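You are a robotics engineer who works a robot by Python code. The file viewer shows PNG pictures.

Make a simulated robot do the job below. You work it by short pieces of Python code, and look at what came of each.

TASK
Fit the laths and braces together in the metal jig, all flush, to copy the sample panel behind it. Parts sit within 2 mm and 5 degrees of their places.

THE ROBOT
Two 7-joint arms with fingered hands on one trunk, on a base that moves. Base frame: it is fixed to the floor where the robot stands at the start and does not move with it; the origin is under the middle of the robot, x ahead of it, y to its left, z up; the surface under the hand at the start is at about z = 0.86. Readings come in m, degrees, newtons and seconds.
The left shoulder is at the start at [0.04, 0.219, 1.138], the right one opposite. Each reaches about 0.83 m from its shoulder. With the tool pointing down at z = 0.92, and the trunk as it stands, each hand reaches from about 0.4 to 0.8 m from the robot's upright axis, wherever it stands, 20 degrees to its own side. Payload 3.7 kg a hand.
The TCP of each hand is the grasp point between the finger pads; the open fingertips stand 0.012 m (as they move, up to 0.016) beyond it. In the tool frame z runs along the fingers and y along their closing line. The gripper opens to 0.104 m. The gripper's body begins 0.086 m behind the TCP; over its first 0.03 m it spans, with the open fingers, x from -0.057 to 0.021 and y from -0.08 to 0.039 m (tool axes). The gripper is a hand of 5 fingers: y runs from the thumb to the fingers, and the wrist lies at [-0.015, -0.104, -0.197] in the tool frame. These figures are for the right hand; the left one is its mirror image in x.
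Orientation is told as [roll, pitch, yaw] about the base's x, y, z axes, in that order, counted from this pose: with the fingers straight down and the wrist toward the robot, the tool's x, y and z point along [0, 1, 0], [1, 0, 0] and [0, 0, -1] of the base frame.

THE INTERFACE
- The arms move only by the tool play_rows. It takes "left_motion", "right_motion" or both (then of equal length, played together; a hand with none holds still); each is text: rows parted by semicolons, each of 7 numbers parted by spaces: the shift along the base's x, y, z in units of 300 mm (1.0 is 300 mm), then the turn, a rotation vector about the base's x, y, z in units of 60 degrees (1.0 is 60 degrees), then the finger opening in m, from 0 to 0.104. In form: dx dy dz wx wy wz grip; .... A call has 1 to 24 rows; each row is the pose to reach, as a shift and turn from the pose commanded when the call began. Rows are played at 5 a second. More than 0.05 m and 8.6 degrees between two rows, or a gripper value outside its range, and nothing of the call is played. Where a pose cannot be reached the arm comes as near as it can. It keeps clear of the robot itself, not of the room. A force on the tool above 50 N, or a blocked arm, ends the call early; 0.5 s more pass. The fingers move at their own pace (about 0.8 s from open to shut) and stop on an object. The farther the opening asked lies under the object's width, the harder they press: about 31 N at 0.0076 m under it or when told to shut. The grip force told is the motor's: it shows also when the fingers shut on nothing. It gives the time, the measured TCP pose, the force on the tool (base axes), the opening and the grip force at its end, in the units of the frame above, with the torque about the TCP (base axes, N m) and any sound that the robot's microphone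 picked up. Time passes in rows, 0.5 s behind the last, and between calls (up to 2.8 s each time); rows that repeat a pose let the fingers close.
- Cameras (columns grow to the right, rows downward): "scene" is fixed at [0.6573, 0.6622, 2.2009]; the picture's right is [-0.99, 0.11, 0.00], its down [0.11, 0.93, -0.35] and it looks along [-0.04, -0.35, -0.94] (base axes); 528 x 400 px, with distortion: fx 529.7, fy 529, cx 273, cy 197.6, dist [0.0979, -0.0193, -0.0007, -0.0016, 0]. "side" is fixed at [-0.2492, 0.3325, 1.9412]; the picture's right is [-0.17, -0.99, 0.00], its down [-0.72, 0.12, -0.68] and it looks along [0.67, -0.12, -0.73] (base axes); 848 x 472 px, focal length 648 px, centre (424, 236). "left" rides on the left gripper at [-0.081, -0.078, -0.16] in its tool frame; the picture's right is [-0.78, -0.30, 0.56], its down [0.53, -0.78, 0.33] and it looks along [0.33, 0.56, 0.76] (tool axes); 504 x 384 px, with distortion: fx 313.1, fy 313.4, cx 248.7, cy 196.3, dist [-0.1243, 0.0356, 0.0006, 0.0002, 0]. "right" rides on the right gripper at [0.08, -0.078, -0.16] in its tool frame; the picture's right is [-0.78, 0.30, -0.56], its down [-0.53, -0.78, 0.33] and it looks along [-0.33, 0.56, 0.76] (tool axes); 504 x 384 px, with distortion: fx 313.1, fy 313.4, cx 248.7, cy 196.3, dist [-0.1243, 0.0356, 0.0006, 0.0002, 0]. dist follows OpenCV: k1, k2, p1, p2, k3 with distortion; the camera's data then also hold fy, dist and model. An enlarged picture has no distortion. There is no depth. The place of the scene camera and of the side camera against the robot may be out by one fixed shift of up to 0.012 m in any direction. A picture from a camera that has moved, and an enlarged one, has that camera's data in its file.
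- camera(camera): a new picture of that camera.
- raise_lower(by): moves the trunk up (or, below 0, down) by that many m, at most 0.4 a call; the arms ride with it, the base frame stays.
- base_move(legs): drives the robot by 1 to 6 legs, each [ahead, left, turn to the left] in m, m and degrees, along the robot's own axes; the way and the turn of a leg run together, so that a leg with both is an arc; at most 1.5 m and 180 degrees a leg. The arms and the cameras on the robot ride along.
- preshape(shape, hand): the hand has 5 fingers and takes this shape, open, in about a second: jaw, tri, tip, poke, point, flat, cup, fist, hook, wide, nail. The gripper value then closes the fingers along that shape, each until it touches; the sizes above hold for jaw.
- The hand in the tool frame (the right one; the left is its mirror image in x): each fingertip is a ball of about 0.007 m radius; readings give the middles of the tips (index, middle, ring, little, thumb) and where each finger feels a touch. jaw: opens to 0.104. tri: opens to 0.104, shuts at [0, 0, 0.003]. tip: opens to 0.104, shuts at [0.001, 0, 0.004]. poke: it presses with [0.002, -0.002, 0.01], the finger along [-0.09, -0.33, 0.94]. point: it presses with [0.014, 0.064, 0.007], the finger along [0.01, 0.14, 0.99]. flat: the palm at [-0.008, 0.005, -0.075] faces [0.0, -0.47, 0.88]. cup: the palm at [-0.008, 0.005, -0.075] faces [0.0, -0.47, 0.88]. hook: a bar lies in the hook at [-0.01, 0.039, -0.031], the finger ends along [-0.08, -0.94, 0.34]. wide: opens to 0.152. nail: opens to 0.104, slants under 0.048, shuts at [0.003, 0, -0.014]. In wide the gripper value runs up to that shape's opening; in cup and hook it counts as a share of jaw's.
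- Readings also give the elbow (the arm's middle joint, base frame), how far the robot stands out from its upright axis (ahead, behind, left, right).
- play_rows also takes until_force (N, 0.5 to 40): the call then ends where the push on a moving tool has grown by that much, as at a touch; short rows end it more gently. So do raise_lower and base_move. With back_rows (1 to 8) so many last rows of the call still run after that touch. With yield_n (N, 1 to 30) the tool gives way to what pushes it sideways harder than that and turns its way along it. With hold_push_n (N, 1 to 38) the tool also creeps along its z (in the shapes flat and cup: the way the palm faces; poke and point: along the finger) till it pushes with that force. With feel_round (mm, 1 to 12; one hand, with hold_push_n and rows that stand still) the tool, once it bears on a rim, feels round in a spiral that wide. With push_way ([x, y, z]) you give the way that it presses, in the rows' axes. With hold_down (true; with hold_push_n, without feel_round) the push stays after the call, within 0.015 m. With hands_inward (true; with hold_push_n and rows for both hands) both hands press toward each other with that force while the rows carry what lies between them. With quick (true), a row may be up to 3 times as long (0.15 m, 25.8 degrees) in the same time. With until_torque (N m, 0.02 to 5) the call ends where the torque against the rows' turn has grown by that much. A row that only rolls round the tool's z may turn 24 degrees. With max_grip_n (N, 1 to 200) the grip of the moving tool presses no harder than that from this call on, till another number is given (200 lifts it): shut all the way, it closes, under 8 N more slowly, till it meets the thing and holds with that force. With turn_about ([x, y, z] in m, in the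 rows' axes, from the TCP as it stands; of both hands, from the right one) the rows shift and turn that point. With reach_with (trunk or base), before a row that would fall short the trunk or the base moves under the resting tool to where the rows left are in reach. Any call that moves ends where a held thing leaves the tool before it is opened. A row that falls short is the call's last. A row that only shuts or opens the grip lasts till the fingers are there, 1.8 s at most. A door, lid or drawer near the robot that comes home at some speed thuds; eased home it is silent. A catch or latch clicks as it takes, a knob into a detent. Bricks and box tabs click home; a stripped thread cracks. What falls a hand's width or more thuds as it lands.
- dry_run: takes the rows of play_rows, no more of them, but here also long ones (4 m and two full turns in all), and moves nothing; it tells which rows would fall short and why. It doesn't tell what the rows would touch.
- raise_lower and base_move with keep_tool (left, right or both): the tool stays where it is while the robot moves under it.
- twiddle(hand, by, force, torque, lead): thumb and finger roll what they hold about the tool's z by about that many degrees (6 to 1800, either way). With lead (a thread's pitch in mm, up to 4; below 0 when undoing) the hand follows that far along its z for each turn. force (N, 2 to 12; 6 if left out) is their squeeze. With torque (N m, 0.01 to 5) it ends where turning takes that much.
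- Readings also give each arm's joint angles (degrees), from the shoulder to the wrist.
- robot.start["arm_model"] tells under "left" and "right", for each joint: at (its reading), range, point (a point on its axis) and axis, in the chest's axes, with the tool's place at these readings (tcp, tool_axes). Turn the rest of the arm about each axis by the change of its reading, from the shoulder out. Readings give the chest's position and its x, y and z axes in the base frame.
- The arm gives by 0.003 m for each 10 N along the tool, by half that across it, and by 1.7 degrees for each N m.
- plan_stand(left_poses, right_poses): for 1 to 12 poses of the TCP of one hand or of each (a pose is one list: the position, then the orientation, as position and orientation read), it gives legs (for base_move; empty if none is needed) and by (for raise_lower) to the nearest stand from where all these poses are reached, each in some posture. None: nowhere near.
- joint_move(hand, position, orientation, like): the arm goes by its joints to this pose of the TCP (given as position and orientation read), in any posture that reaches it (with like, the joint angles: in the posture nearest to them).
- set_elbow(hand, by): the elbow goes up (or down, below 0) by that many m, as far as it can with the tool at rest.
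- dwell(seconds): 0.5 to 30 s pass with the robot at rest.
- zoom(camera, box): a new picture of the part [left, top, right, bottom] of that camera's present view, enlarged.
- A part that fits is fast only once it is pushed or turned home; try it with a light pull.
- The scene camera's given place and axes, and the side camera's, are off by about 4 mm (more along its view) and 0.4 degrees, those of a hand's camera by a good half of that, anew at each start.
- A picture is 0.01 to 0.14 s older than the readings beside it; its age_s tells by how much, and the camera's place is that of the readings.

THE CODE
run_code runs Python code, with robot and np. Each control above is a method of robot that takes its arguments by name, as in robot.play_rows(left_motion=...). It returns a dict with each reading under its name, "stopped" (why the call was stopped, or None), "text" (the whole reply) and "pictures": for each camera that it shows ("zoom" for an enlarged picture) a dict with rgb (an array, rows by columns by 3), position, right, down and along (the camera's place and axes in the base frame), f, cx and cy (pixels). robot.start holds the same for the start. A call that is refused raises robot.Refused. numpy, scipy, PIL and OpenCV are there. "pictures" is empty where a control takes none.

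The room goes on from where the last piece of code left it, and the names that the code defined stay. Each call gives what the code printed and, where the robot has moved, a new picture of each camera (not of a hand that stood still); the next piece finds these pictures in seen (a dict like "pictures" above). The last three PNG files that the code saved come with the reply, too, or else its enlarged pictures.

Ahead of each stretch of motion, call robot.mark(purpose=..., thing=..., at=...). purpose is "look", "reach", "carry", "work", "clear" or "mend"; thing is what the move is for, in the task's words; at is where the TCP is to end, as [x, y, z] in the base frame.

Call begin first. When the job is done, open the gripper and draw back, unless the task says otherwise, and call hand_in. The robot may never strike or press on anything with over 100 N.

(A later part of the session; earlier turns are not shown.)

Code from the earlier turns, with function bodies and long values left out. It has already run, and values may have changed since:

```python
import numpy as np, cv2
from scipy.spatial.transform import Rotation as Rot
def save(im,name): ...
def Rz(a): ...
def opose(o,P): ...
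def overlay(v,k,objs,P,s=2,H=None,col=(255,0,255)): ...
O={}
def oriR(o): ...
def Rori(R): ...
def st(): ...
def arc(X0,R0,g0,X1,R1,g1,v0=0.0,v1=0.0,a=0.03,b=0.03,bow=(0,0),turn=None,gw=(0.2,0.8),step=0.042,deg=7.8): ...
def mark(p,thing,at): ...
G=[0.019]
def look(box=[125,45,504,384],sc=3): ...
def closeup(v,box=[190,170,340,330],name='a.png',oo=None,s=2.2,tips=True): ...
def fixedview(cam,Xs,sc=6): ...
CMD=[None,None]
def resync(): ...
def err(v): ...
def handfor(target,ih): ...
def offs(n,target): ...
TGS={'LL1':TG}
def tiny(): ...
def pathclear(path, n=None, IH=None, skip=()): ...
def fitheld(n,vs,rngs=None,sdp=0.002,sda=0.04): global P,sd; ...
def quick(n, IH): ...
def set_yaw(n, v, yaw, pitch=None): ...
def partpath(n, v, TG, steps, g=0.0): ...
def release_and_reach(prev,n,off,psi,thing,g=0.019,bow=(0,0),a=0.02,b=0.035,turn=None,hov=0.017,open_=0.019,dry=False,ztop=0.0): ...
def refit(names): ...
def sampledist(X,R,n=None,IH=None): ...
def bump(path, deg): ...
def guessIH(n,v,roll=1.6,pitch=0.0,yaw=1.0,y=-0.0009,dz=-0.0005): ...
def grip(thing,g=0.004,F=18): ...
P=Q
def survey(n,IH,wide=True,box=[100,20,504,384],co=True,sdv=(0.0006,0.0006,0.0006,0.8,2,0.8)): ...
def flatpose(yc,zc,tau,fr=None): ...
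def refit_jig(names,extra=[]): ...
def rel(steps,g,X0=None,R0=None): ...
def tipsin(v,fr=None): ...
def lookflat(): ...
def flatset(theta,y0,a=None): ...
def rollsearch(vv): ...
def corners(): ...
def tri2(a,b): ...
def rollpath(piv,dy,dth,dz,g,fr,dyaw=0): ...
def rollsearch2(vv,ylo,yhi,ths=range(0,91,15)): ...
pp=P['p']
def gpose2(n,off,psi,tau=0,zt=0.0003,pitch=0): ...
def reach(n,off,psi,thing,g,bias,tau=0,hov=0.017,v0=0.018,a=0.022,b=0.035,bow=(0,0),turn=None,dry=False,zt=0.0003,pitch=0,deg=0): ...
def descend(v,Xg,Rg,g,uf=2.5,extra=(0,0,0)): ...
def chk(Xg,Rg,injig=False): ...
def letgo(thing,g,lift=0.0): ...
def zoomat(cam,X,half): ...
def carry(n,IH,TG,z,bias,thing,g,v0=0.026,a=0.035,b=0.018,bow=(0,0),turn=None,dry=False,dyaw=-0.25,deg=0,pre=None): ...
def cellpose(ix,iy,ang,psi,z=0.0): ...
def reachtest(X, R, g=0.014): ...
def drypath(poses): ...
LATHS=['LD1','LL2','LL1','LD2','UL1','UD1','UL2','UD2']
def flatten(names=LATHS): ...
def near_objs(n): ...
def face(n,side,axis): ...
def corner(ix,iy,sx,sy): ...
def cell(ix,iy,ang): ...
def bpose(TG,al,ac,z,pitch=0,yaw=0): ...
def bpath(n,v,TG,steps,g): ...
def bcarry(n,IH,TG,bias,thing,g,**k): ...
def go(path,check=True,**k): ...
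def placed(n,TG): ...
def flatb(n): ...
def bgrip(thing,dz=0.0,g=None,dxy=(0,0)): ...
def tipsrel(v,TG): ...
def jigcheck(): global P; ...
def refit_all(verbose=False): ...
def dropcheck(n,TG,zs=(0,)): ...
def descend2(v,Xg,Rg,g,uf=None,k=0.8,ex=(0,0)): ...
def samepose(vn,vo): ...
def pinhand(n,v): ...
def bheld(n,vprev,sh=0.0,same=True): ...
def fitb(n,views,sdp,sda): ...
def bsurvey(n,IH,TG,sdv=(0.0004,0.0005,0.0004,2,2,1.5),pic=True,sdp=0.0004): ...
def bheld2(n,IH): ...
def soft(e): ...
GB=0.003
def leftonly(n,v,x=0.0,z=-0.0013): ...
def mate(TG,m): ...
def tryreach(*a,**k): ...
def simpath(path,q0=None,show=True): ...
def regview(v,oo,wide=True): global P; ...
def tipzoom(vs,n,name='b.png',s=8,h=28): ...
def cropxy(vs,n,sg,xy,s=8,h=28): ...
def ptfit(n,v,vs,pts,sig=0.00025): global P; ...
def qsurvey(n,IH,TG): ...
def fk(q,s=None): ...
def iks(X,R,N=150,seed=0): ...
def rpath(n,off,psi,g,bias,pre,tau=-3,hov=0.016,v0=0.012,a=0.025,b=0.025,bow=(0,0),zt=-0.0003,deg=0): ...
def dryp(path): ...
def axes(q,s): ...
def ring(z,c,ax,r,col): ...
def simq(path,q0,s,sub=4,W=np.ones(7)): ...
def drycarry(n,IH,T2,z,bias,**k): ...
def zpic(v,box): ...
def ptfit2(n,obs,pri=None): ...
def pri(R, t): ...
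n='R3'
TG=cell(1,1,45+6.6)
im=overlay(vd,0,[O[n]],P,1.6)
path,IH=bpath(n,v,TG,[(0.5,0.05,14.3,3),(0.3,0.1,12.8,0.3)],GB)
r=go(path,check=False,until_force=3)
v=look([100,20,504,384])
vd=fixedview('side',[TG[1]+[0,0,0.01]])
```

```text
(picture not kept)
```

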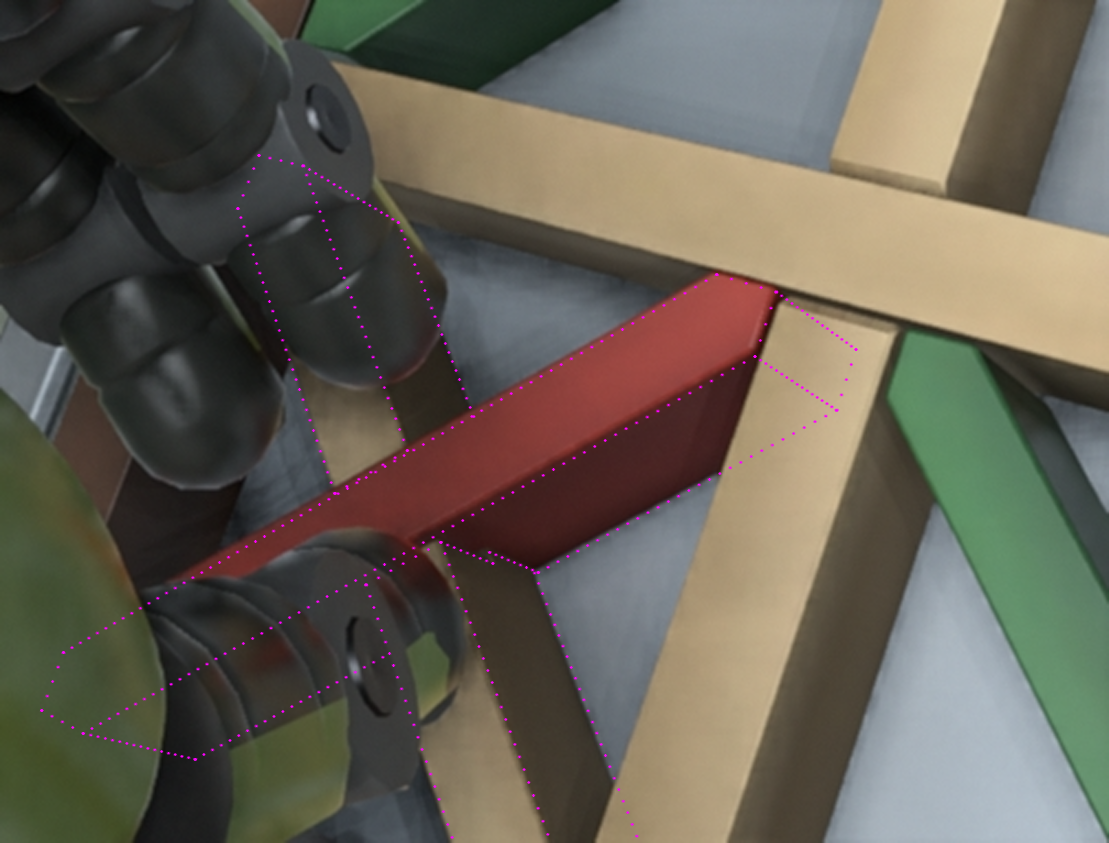

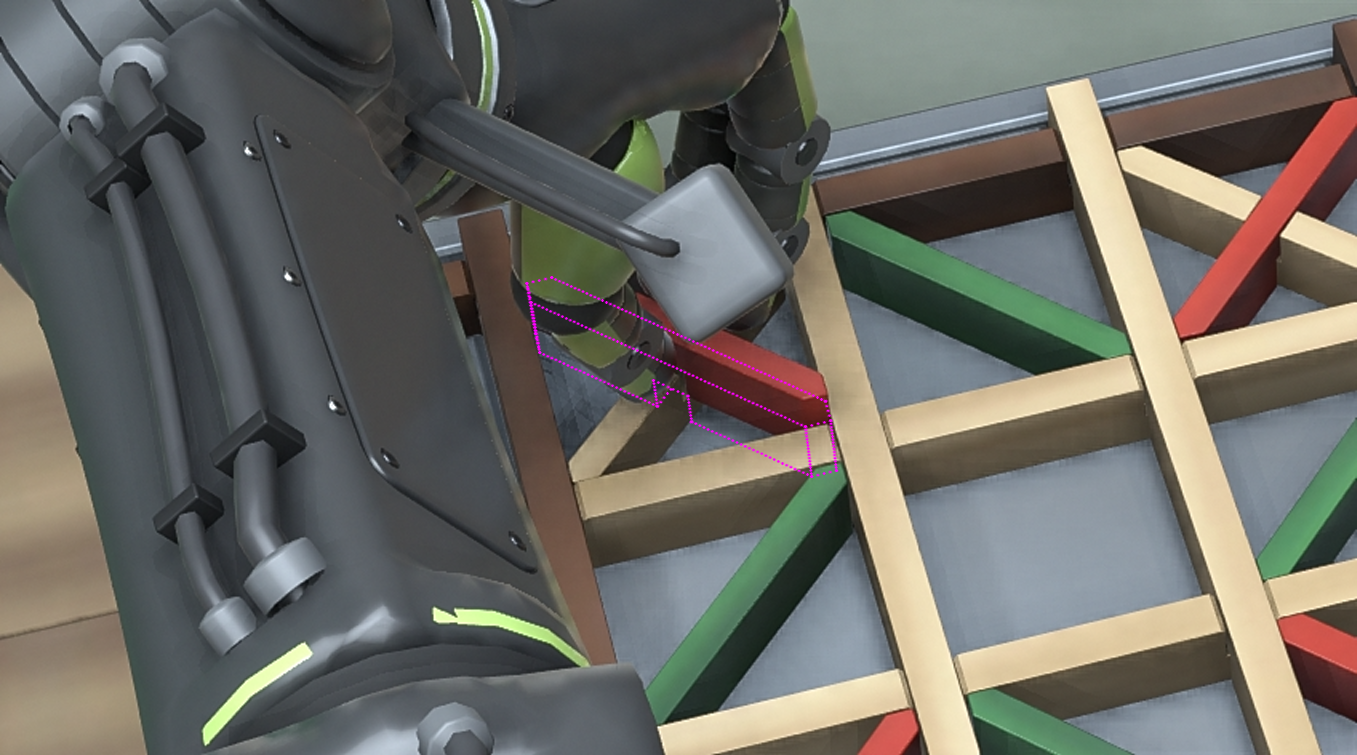

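```python
v=look([100,20,504,384]); regview(v,near_objs(n)); err(v); tiny()
closeup(v,[230,190,350,300],'a.png',[O[n],O['W4']],2.2,tips=False)
vd=fixedview('side',[TG[1]+[0,0,0.01]]); save(overlay(vd,0,[O[n]],P,1.6),'b.png')
for c in ('left','side','scene'):
    r=robot.camera(camera=c); print(c,{k:x for k,x in r['pictures'][c].items() if k in('age_s',)},r.get('time_s'))
```

```text
reg (1180, 0.103) left457 [ 1.24 -1.12 -0.72] [ 0.055  0.055 -0.116]
true-cmd mm [ 2.89 -1.06  0.08] deg [-0.01 -0.03 -0.24]
left {'age_s': 0.041} None
side {'age_s': 0.096} None
scene {'age_s': 0.104} None
at 321 s; pictures: t.png, a.png, b.png
```

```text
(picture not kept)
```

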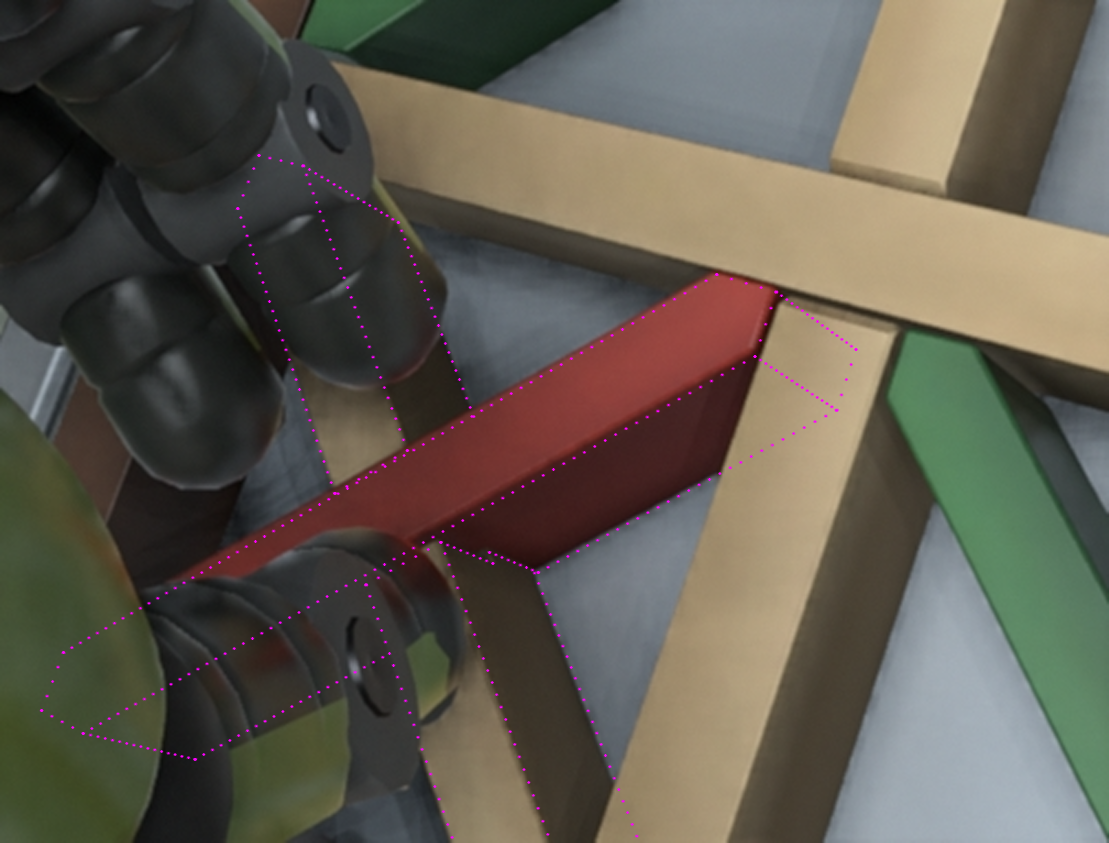

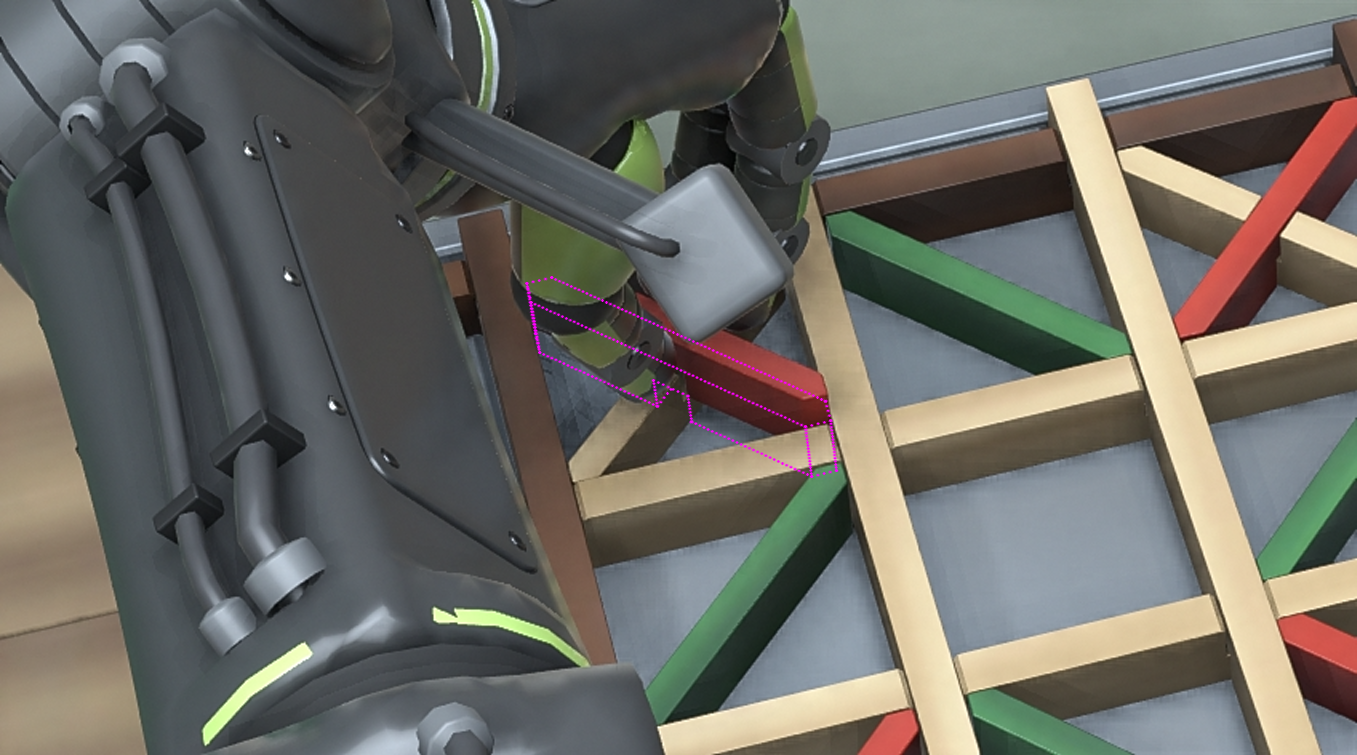

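```python
X1=np.array([0.46,0.52,1.05]); R1=oriR([0,0,-20])
path=arc(CMD[0],CMD[1],G[0],X1,R1,0.08,v0=0.012,v1=0.0,a=0.06,b=0.0,gw=(0.3,0.95))
pathclear(path); print(len(path),dryp(path))
for X,R,g in path: print(np.round(X,3),np.round(Rori(R),1),round(g,3))
S0=st(); o=simq(path,S0['left_joint angles'],S0); print([np.round(e,2).tolist() for q,e in o[::2]],np.round(o[-1][0])); tiny()
```

```text
clear W4:3 W4:16 UD1:37 LL1:59 LL1:81 jig:99 :99 :99 :99 :99
10 every row is in reach
[0.588 0.357 0.927] [ -0.2  -2.1 -37.7] 0.015
[0.584 0.362 0.947] [ -0.2  -2.1 -37.2] 0.015
[0.571 0.379 0.97 ] [ -0.2  -1.8 -35.3] 0.015
[0.551 0.404 0.99 ] [ -0.2  -1.5 -32.6] 0.024
[0.53  0.431 1.007] [ -0.2  -1.2 -29.7] 0.038
[0.509 0.458 1.022] [ -0.2  -0.8 -26.7] 0.053
[0.489 0.483 1.034] [ -0.1  -0.5 -24. ] 0.066
[0.475 0.501 1.042] [ -0.1  -0.2 -22. ] 0.075
[0.465 0.514 1.048] [ -0.   -0.1 -20.7] 0.08
[0.46 0.52 1.05] [ -0.   0. -20.] 0.08
[[0.23, 0.36, 1.15], [0.21, 0.37, 1.15], [0.18, 0.37, 1.16], [0.17, 0.36, 1.17], [0.17, 0.36, 1.18]] [ 68. 111. -58.  54. 121. -86. -59.]
at 321 s; pictures: scene, side, t.png
```

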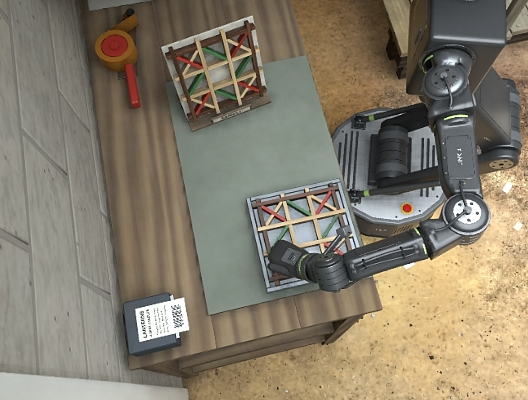

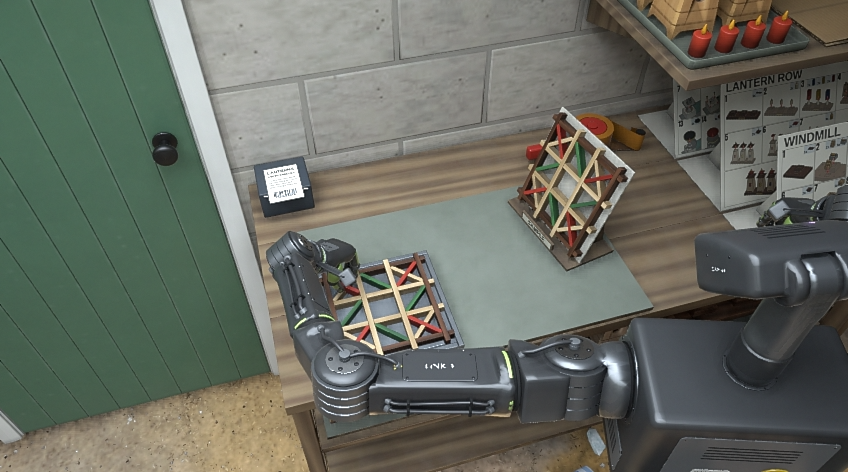

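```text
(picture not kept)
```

```python
mark('clear','red brace',X1); r=go(path)
refit_all(True)
z1=zoomat('scene',[0.532,0.283,0.90],85); z2=zoomat('side',[0.532,0.283,0.90],130); z3=zoomat('scene',[0.69,-0.13,1.0],75)
save(cv2.resize(z1['rgb'],None,fx=1.8,fy=1.8,interpolation=cv2.INTER_CUBIC),'a.png'); save(cv2.resize(z2['rgb'],None,fx=1.5,fy=1.5,interpolation=cv2.INTER_CUBIC),'b.png'); save(cv2.resize(z3['rgb'],None,fx=1.8,fy=1.8,interpolation=cv2.INTER_CUBIC),'c.png')
```

```text
t 323.3 stop None pos [0.4609, 0.5217, 1.0511] [0.0, -0.2, -20.1] F [0.3, -1.1, -0.7] w 0.0811 grip 0.0 q [72.8, 109.9, -57.6, 53.1, 117.4, -87.8, -58.7] chest [0.0996, -0.1538, 1.1318]
fit LD1 [('scene', 409, 0.148), ('side', 459, 0.043)] sd [0.07 0.03 0.05] [0.02 0.24 0.04]
LD1 ends (along,across,up) mm [ 0.17 -0.03  0.23] [0.17 0.1  0.27] roll,pitch,yaw [-0.26 -0.01  0.03]
fit LL2 [('scene', 369, 0.056), ('side', 431, 0.033)] sd [0.11 0.03 0.04] [0.02 0.34 0.04]
LL2 ends (along,across,up) mm [ 0.24 -0.32  0.01] [ 0.24 -0.27 -0.02] roll,pitch,yaw [-0.31  0.01  0.01]
fit LL1 [('scene', 350, 0.047), ('side', 395, 0.033)] sd [0.11 0.04 0.04] [0.02 0.34 0.04]
LL1 ends (along,across,up) mm [ 0.33 -0.01 -0.25] [ 0.33 -0.34 -0.43] roll,pitch,yaw [-0.49  0.04 -0.08]
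fit LD2 [('scene', 358, 0.066), ('side', 399, 0.052)] sd [0.11 0.03 0.05] [0.02 0.35 0.04]
LD2 ends (along,across,up) mm [ 0.32 -0.06  0.04] [ 0.32 -0.54 -0.22] roll,pitch,yaw [ 0.35  0.06 -0.12]
fit UL1 [('scene', 101, 0.068), ('side', 134, 0.045)] sd [0.09 0.11 0.16] [0.03 0.38 0.08]
UL1 ends (along,across,up) mm [ 0.33  0.3  -0.12] [0.33 0.2  0.21] roll,pitch,yaw [ 0.06 -0.08 -0.03]
fit UD1 [('scene', 101, 0.064), ('side', 168, 0.174)] sd [0.1  0.11 0.17] [0.03 0.37 0.08]
UD1 ends (along,across,up) mm [-0.13 -0.54  0.53] [-0.13 -0.19  0.34] roll,pitch,yaw [-0.7   0.05  0.09]
fit UL2 [('scene', 101, 0.082), ('side', 150, 0.036)] sd [0.09 0.09 0.16] [0.02 0.33 0.07]
UL2 ends (along,across,up) mm [ 0.13 -0.    0.16] [0.13 0.39 0.51] roll,pitch,yaw [-0.16 -0.09  0.1 ]
fit UD2 [('scene', 110, 0.04), ('side', 127, 0.057)] sd [0.08 0.12 0.15] [0.03 0.42 0.07]
UD2 ends (along,across,up) mm [0.03 0.28 0.39] [0.03 0.17 0.38] roll,pitch,yaw [ 0.14  0.   -0.03]
fit G4 [('scene', 132, 0.059), ('side', 137, 0.041)] sd [0.1  0.08 0.08] [0.08 0.2  0.18]
G4 ends (along,across,up) mm [-1.2   0.14  0.16] [-1.2  -0.45  0.15] roll,pitch,yaw [ 0.31  0.01 -0.44]
fit W2 [('scene', 106, 0.055), ('side', 123, 0.037)] sd [0.12 0.11 0.09] [0.08 0.43 0.19]
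W2 ends (along,across,up) mm [-0.57  0.04 -0.08] [-0.57  1.15 -0.13] roll,pitch,yaw [0.27 0.04 0.82]
fit W1 [('scene', 106, 0.122), ('side', 119, 0.032)] sd [0.14 0.12 0.11] [0.11 0.5  0.24]
W1 ends (along,across,up) mm [0.12 0.08 0.13] [ 0.12  0.5  -0.01] roll,pitch,yaw [-0.04  0.1   0.31]
fit W3 [('scene', 106, 0.077), ('side', 117, 0.045)] sd [0.14 0.12 0.11] [0.13 0.48 0.23]
W3 ends (along,across,up) mm [ 0.13  0.44 -0.02] [0.13 0.6  0.13] roll,pitch,yaw [-0.11 -0.11  0.12]
fit G3 [('scene', 96, 0.141), ('side', 109, 0.068)] sd [0.15 0.13 0.13] [0.13 0.49 0.28]
G3 ends (along,across,up) mm [-0.05  0.51 -0.33] [-0.06 -0.74 -0.6 ] roll,pitch,yaw [-0.21  0.2  -0.92]
fit R4 [('scene', 102, 0.122), ('side', 104, 0.025)] sd [0.15 0.14 0.13] [0.12 0.49 0.25]
R4 ends (along,across,up) mm [ 0.27  0.17 -0.1 ] [ 0.27 -0.01 -0.44] roll,pitch,yaw [-0.16  0.25 -0.14]
fit G1 [('scene', 116, 0.054), ('side', 121, 0.043)] sd [0.11 0.09 0.08] [0.09 0.28 0.23]
G1 ends (along,across,up) mm [-0.31  0.05  0.1 ] [-0.31  0.06  0.25] roll,pitch,yaw [-0.34 -0.11  0.01]
fit R1 [('scene', 131, 0.05), ('side', 126, 0.06)] sd [0.11 0.08 0.09] [0.08 0.23 0.2 ]
R1 ends (along,across,up) mm [ 0.22 -0.33  0.09] [ 0.22 -0.25  0.26] roll,pitch,yaw [-0.37 -0.13  0.06]
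fit R2 [('scene', 130, 0.047), ('side', 117, 0.027)] sd [0.1  0.08 0.09] [0.08 0.24 0.18]
R2 ends (along,across,up) mm [ 0.35 -0.32  0.13] [ 0.35 -0.75  0.16] roll,pitch,yaw [-0.27 -0.02 -0.32]
fit G2 [('scene', 92, 0.096), ('side', 107, 0.044)] sd [0.15 0.13 0.13] [0.12 0.5  0.27]
G2 ends (along,across,up) mm [ 0.44 -0.04 -0.16] [ 0.43 -0.88 -0.31] roll,pitch,yaw [-0.05  0.11 -0.62]
fit W4 [('scene', 106, 0.092), ('side', 133, 0.052)] sd [0.12 0.11 0.09] [0.08 0.44 0.18]
W4 ends (along,across,up) mm [-0.47  0.3  -0.13] [-0.47 -0.25 -0.14] roll,pitch,yaw [ 0.03  0.   -0.41]
fit R3 [('scene', 102, 0.084), ('side', 129, 0.044)] sd [0.15 0.09 0.13] [0.13 0.43 0.27]
R3 ends (along,across,up) mm [ 0.09 -0.07 -0.51] [ 0.09 -0.59 -0.34] roll,pitch,yaw [ 0.11 -0.12 -0.39]
lath end heights {'LD1': [-0.1, -0.0], 'LL2': [-0.3, -0.3], 'LL1': [-0.3, -0.4], 'LD2': [-0.3, -0.5], 'UL1': [-0.4, -0.1], 'UD1': [-0.1, -0.3], 'UL2': [-0.4, -0.1], 'UD2': [-0.2, -0.2]}
at 323 s; pictures: scene, left, side, a.png, b.png, c.png
```

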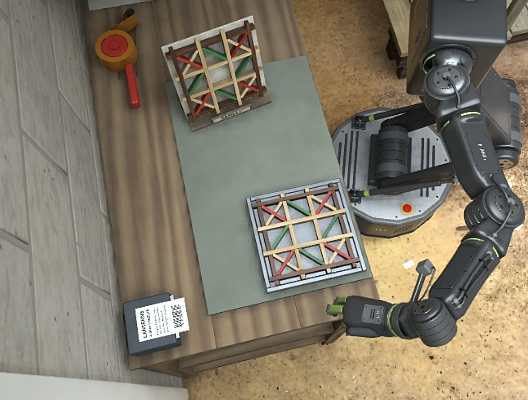

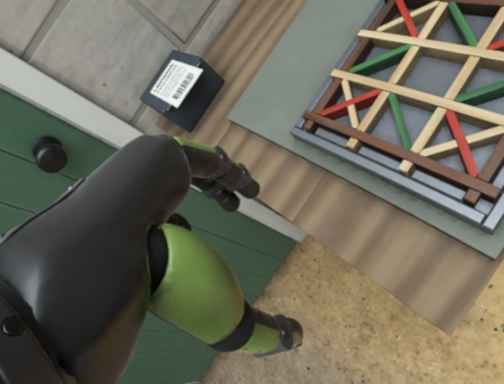

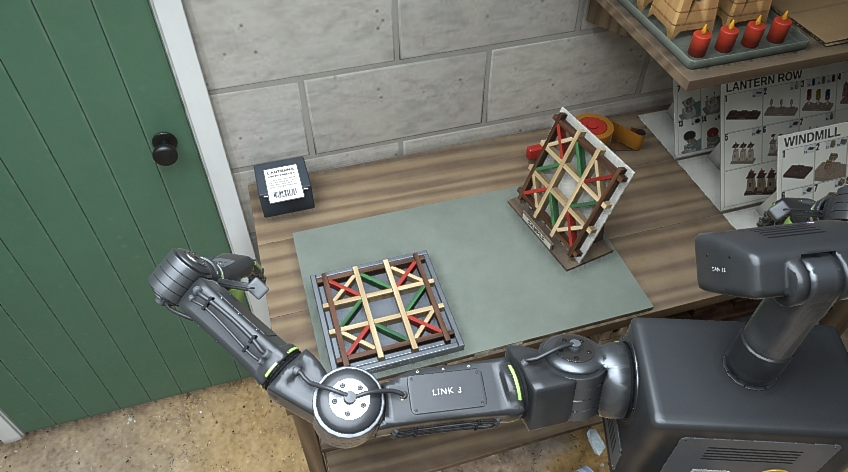

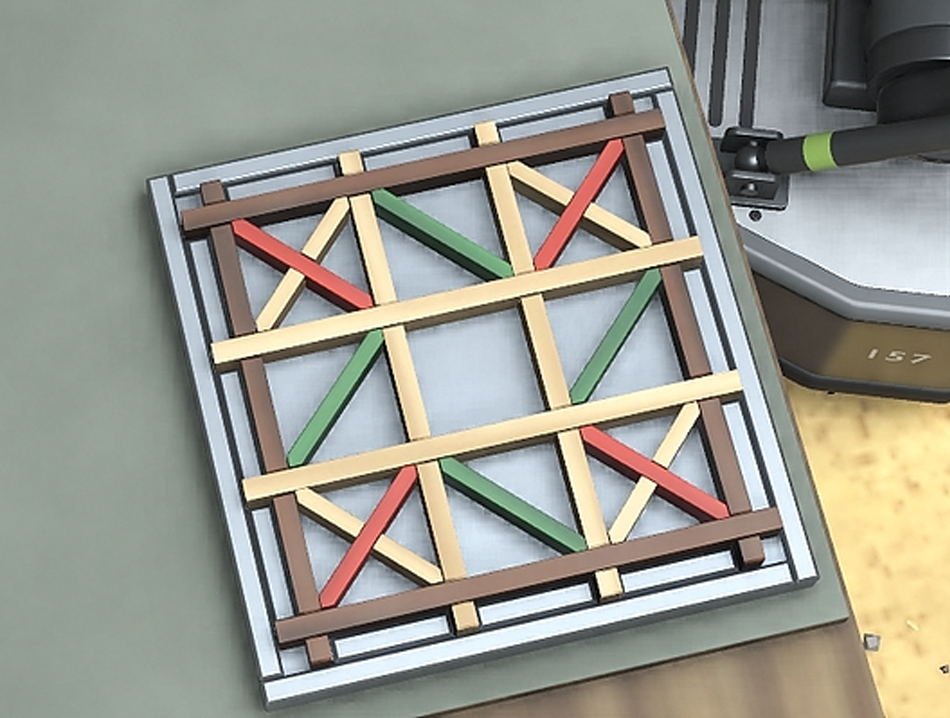

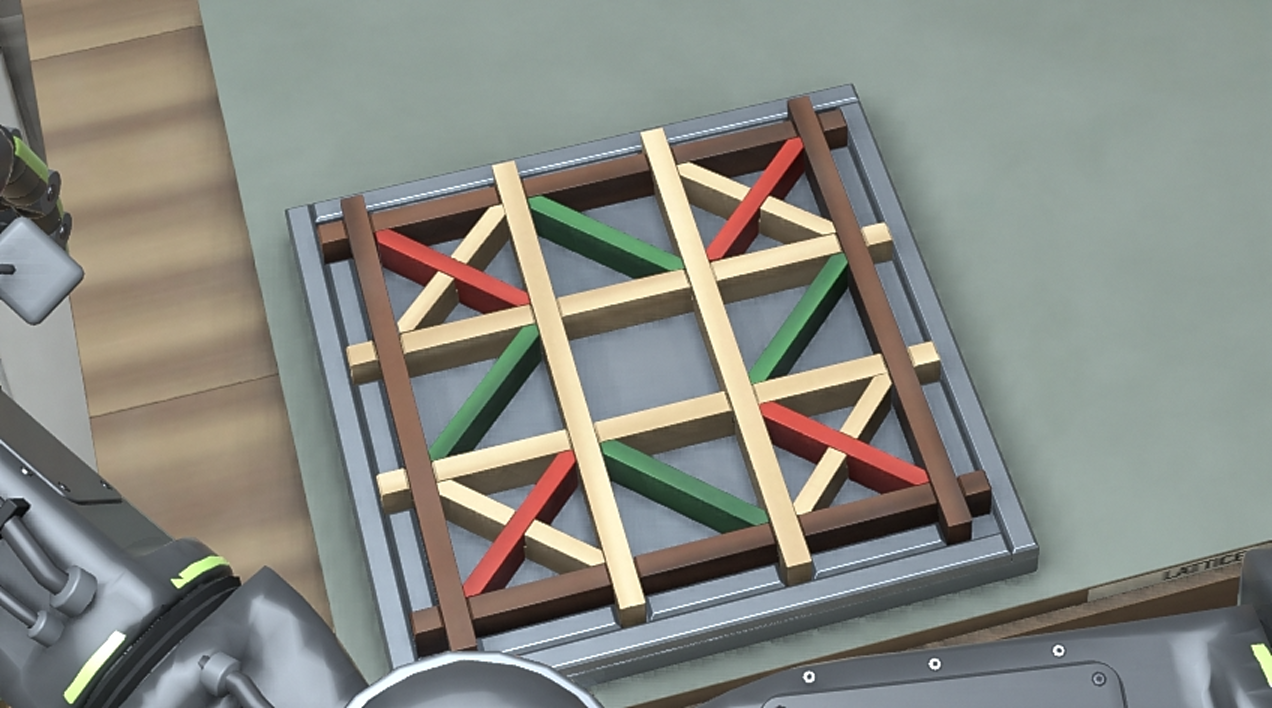

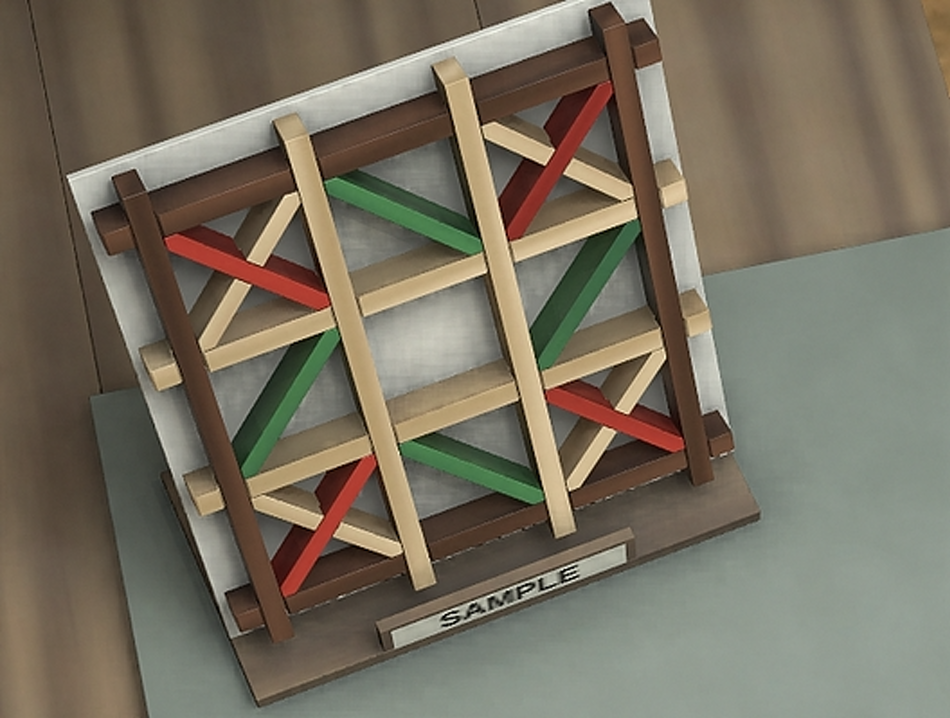

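```python
Rj,tj=opose(O['jig'],P); print('jig',np.round(tj,4),round(np.degrees(np.arctan2(Rj[1,0],Rj[0,0])),2))
worst=[0,0]
for m in LATHS+[k for k in TGS if k not in LATHS]:
    R,t=opose(O[m],P); l=(t-tj)@Rj; Rl=Rj.T@R; a=np.degrees(np.arctan2(Rl[1,0],Rl[0,0]))
    if m in LATHS:
        an=90*round(a/90); nom=np.array([(np.floor(l[0]/pp)+0.5)*pp,0]) if an%180 else np.array([0,(np.floor(l[1]/pp)+0.5)*pp])
    else:
        an=90*np.floor(a/90)+45; nom=np.round(l[:2]/pp)*pp
    d=np.array([*(l[:2]-nom),t[2]-(P['z0']+P['jt']-0.0002)])*1000; ang=np.degrees(np.linalg.norm(Rot.from_matrix(Rz(-np.radians(an))@Rl).as_rotvec()))
    worst=[max(worst[0],np.linalg.norm(d)),max(worst[1],ang)]
    print(m,np.round(nom/pp,1),int(an%180),'off mm',np.round(d,2),round(np.linalg.norm(d),2),'deg',round(ang,2))
print(np.round(worst,2))
a0=robot.start['pictures']['scene']['rgb']; a1=robot.camera(camera='scene')['pictures']['scene']['rgb']
save(cv2.resize(np.hstack([a0,a1]),None,fx=1.5,fy=1.5,interpolation=cv2.INTER_CUBIC),'a.png')
b0=robot.start['pictures']['side']['rgb']; b1=robot.camera(camera='side')['pictures']['side']['rgb']
save(np.vstack([b0,b1]),'b.png')
```

```text
jig [0.5317 0.2826 0.8858] 6.6
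LD1 [-1.5  0. ] 90 off mm [-0.04  0.17  0.  ] 0.17 deg 0.03
LL2 [-0.5  0. ] 90 off mm [0.3  0.24 0.  ] 0.38 deg 0.01
LL1 [0.5 0. ] 90 off mm [0.17 0.33 0.  ] 0.37 deg 0.08
LD2 [1.5 0. ] 90 off mm [0.3  0.32 0.  ] 0.44 deg 0.12
UL1 [0.  0.5] 0 off mm [0.33 0.25 0.  ] 0.41 deg 0.03
UD1 [0.  1.5] 0 off mm [ 0.17 -0.07  0.  ] 0.18 deg 0.09
UL2 [ 0.  -0.5] 0 off mm [ 0.23 -0.    0.  ] 0.23 deg 0.1
UD2 [ 0.  -1.5] 0 off mm [0.03 0.12 0.  ] 0.13 deg 0.03
G4 [-0. -1.] 135 off mm [-0.62  0.45  0.16] 0.78 deg 0.69
W2 [-1. -1.] 135 off mm [ 0.24  0.44 -0.11] 0.51 deg 0.78
W1 [-1.  1.] 45 off mm [-0.09  0.4   0.06] 0.41 deg 0.11
W3 [ 1. -1.] 45 off mm [0.22 0.12 0.06] 0.26 deg 0.28
G3 [ 1. -0.] 45 off mm [ 0.46 -0.07 -0.46] 0.66 deg 0.89
R4 [-1. -1.] 45 off mm [ 0.47  0.4  -0.27] 0.68 deg 0.54
G1 [0. 1.] 135 off mm [ 0.53 -0.18  0.17] 0.58 deg 0.4
R1 [-1.  1.] 135 off mm [0.05 0.55 0.18] 0.58 deg 0.39
R2 [ 1. -1.] 135 off mm [0.35 0.34 0.14] 0.51 deg 0.57
G2 [-1.  0.] 45 off mm [ 0.43  0.23 -0.23] 0.54 deg 0.78
W4 [1. 1.] 135 off mm [ 0.36 -0.11 -0.14] 0.4 deg 0.15
R3 [1. 1.] 45 off mm [ 0.63 -0.31 -0.42] 0.82 deg 0.73
[0.82 0.89]
at 323 s; pictures: a.png, b.png
```

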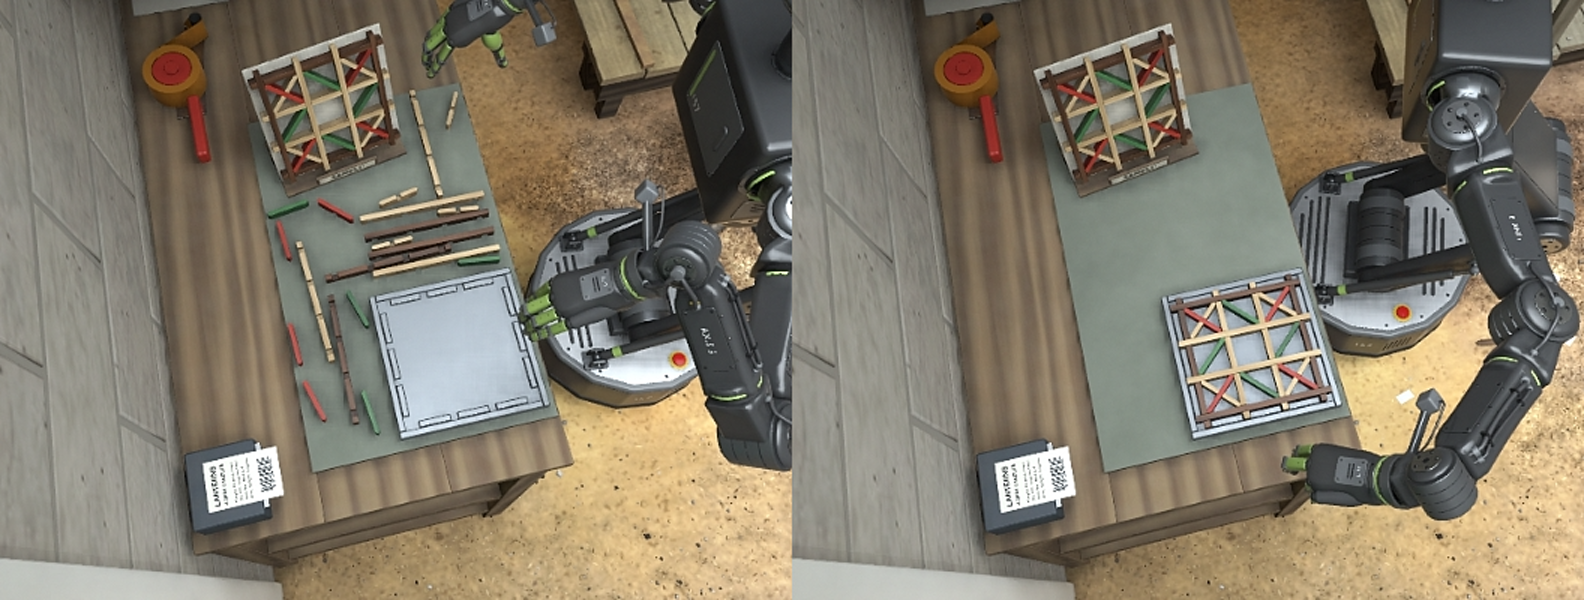

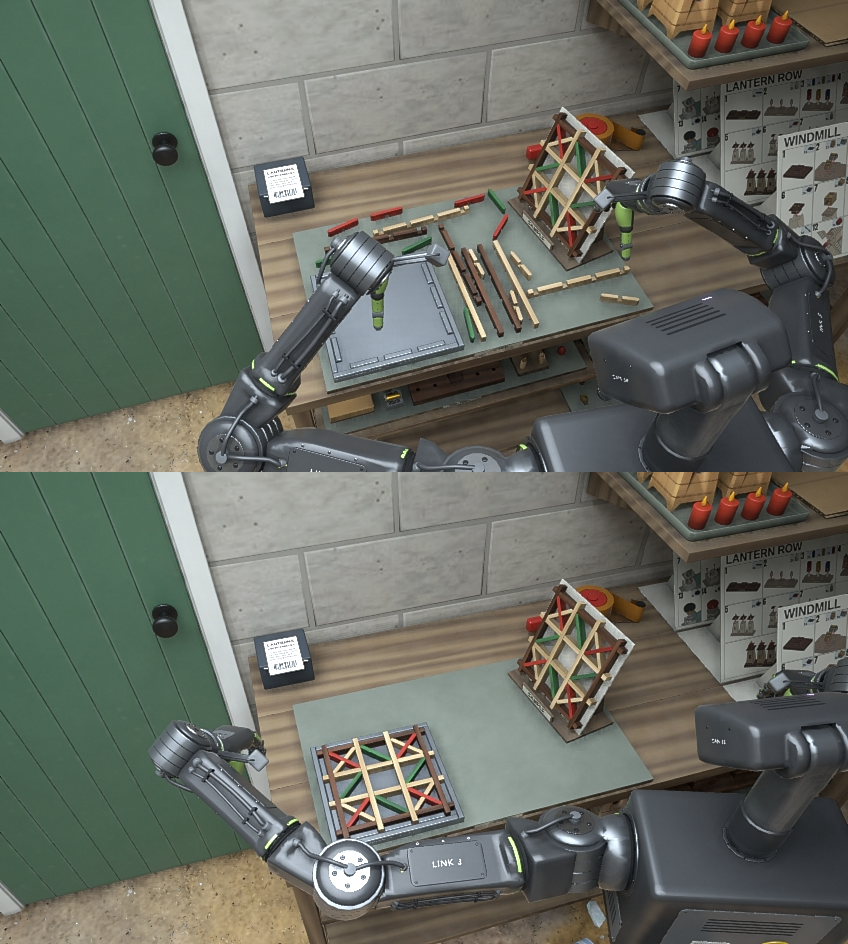

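Request:
hand_in()

```text
Handed in.
```

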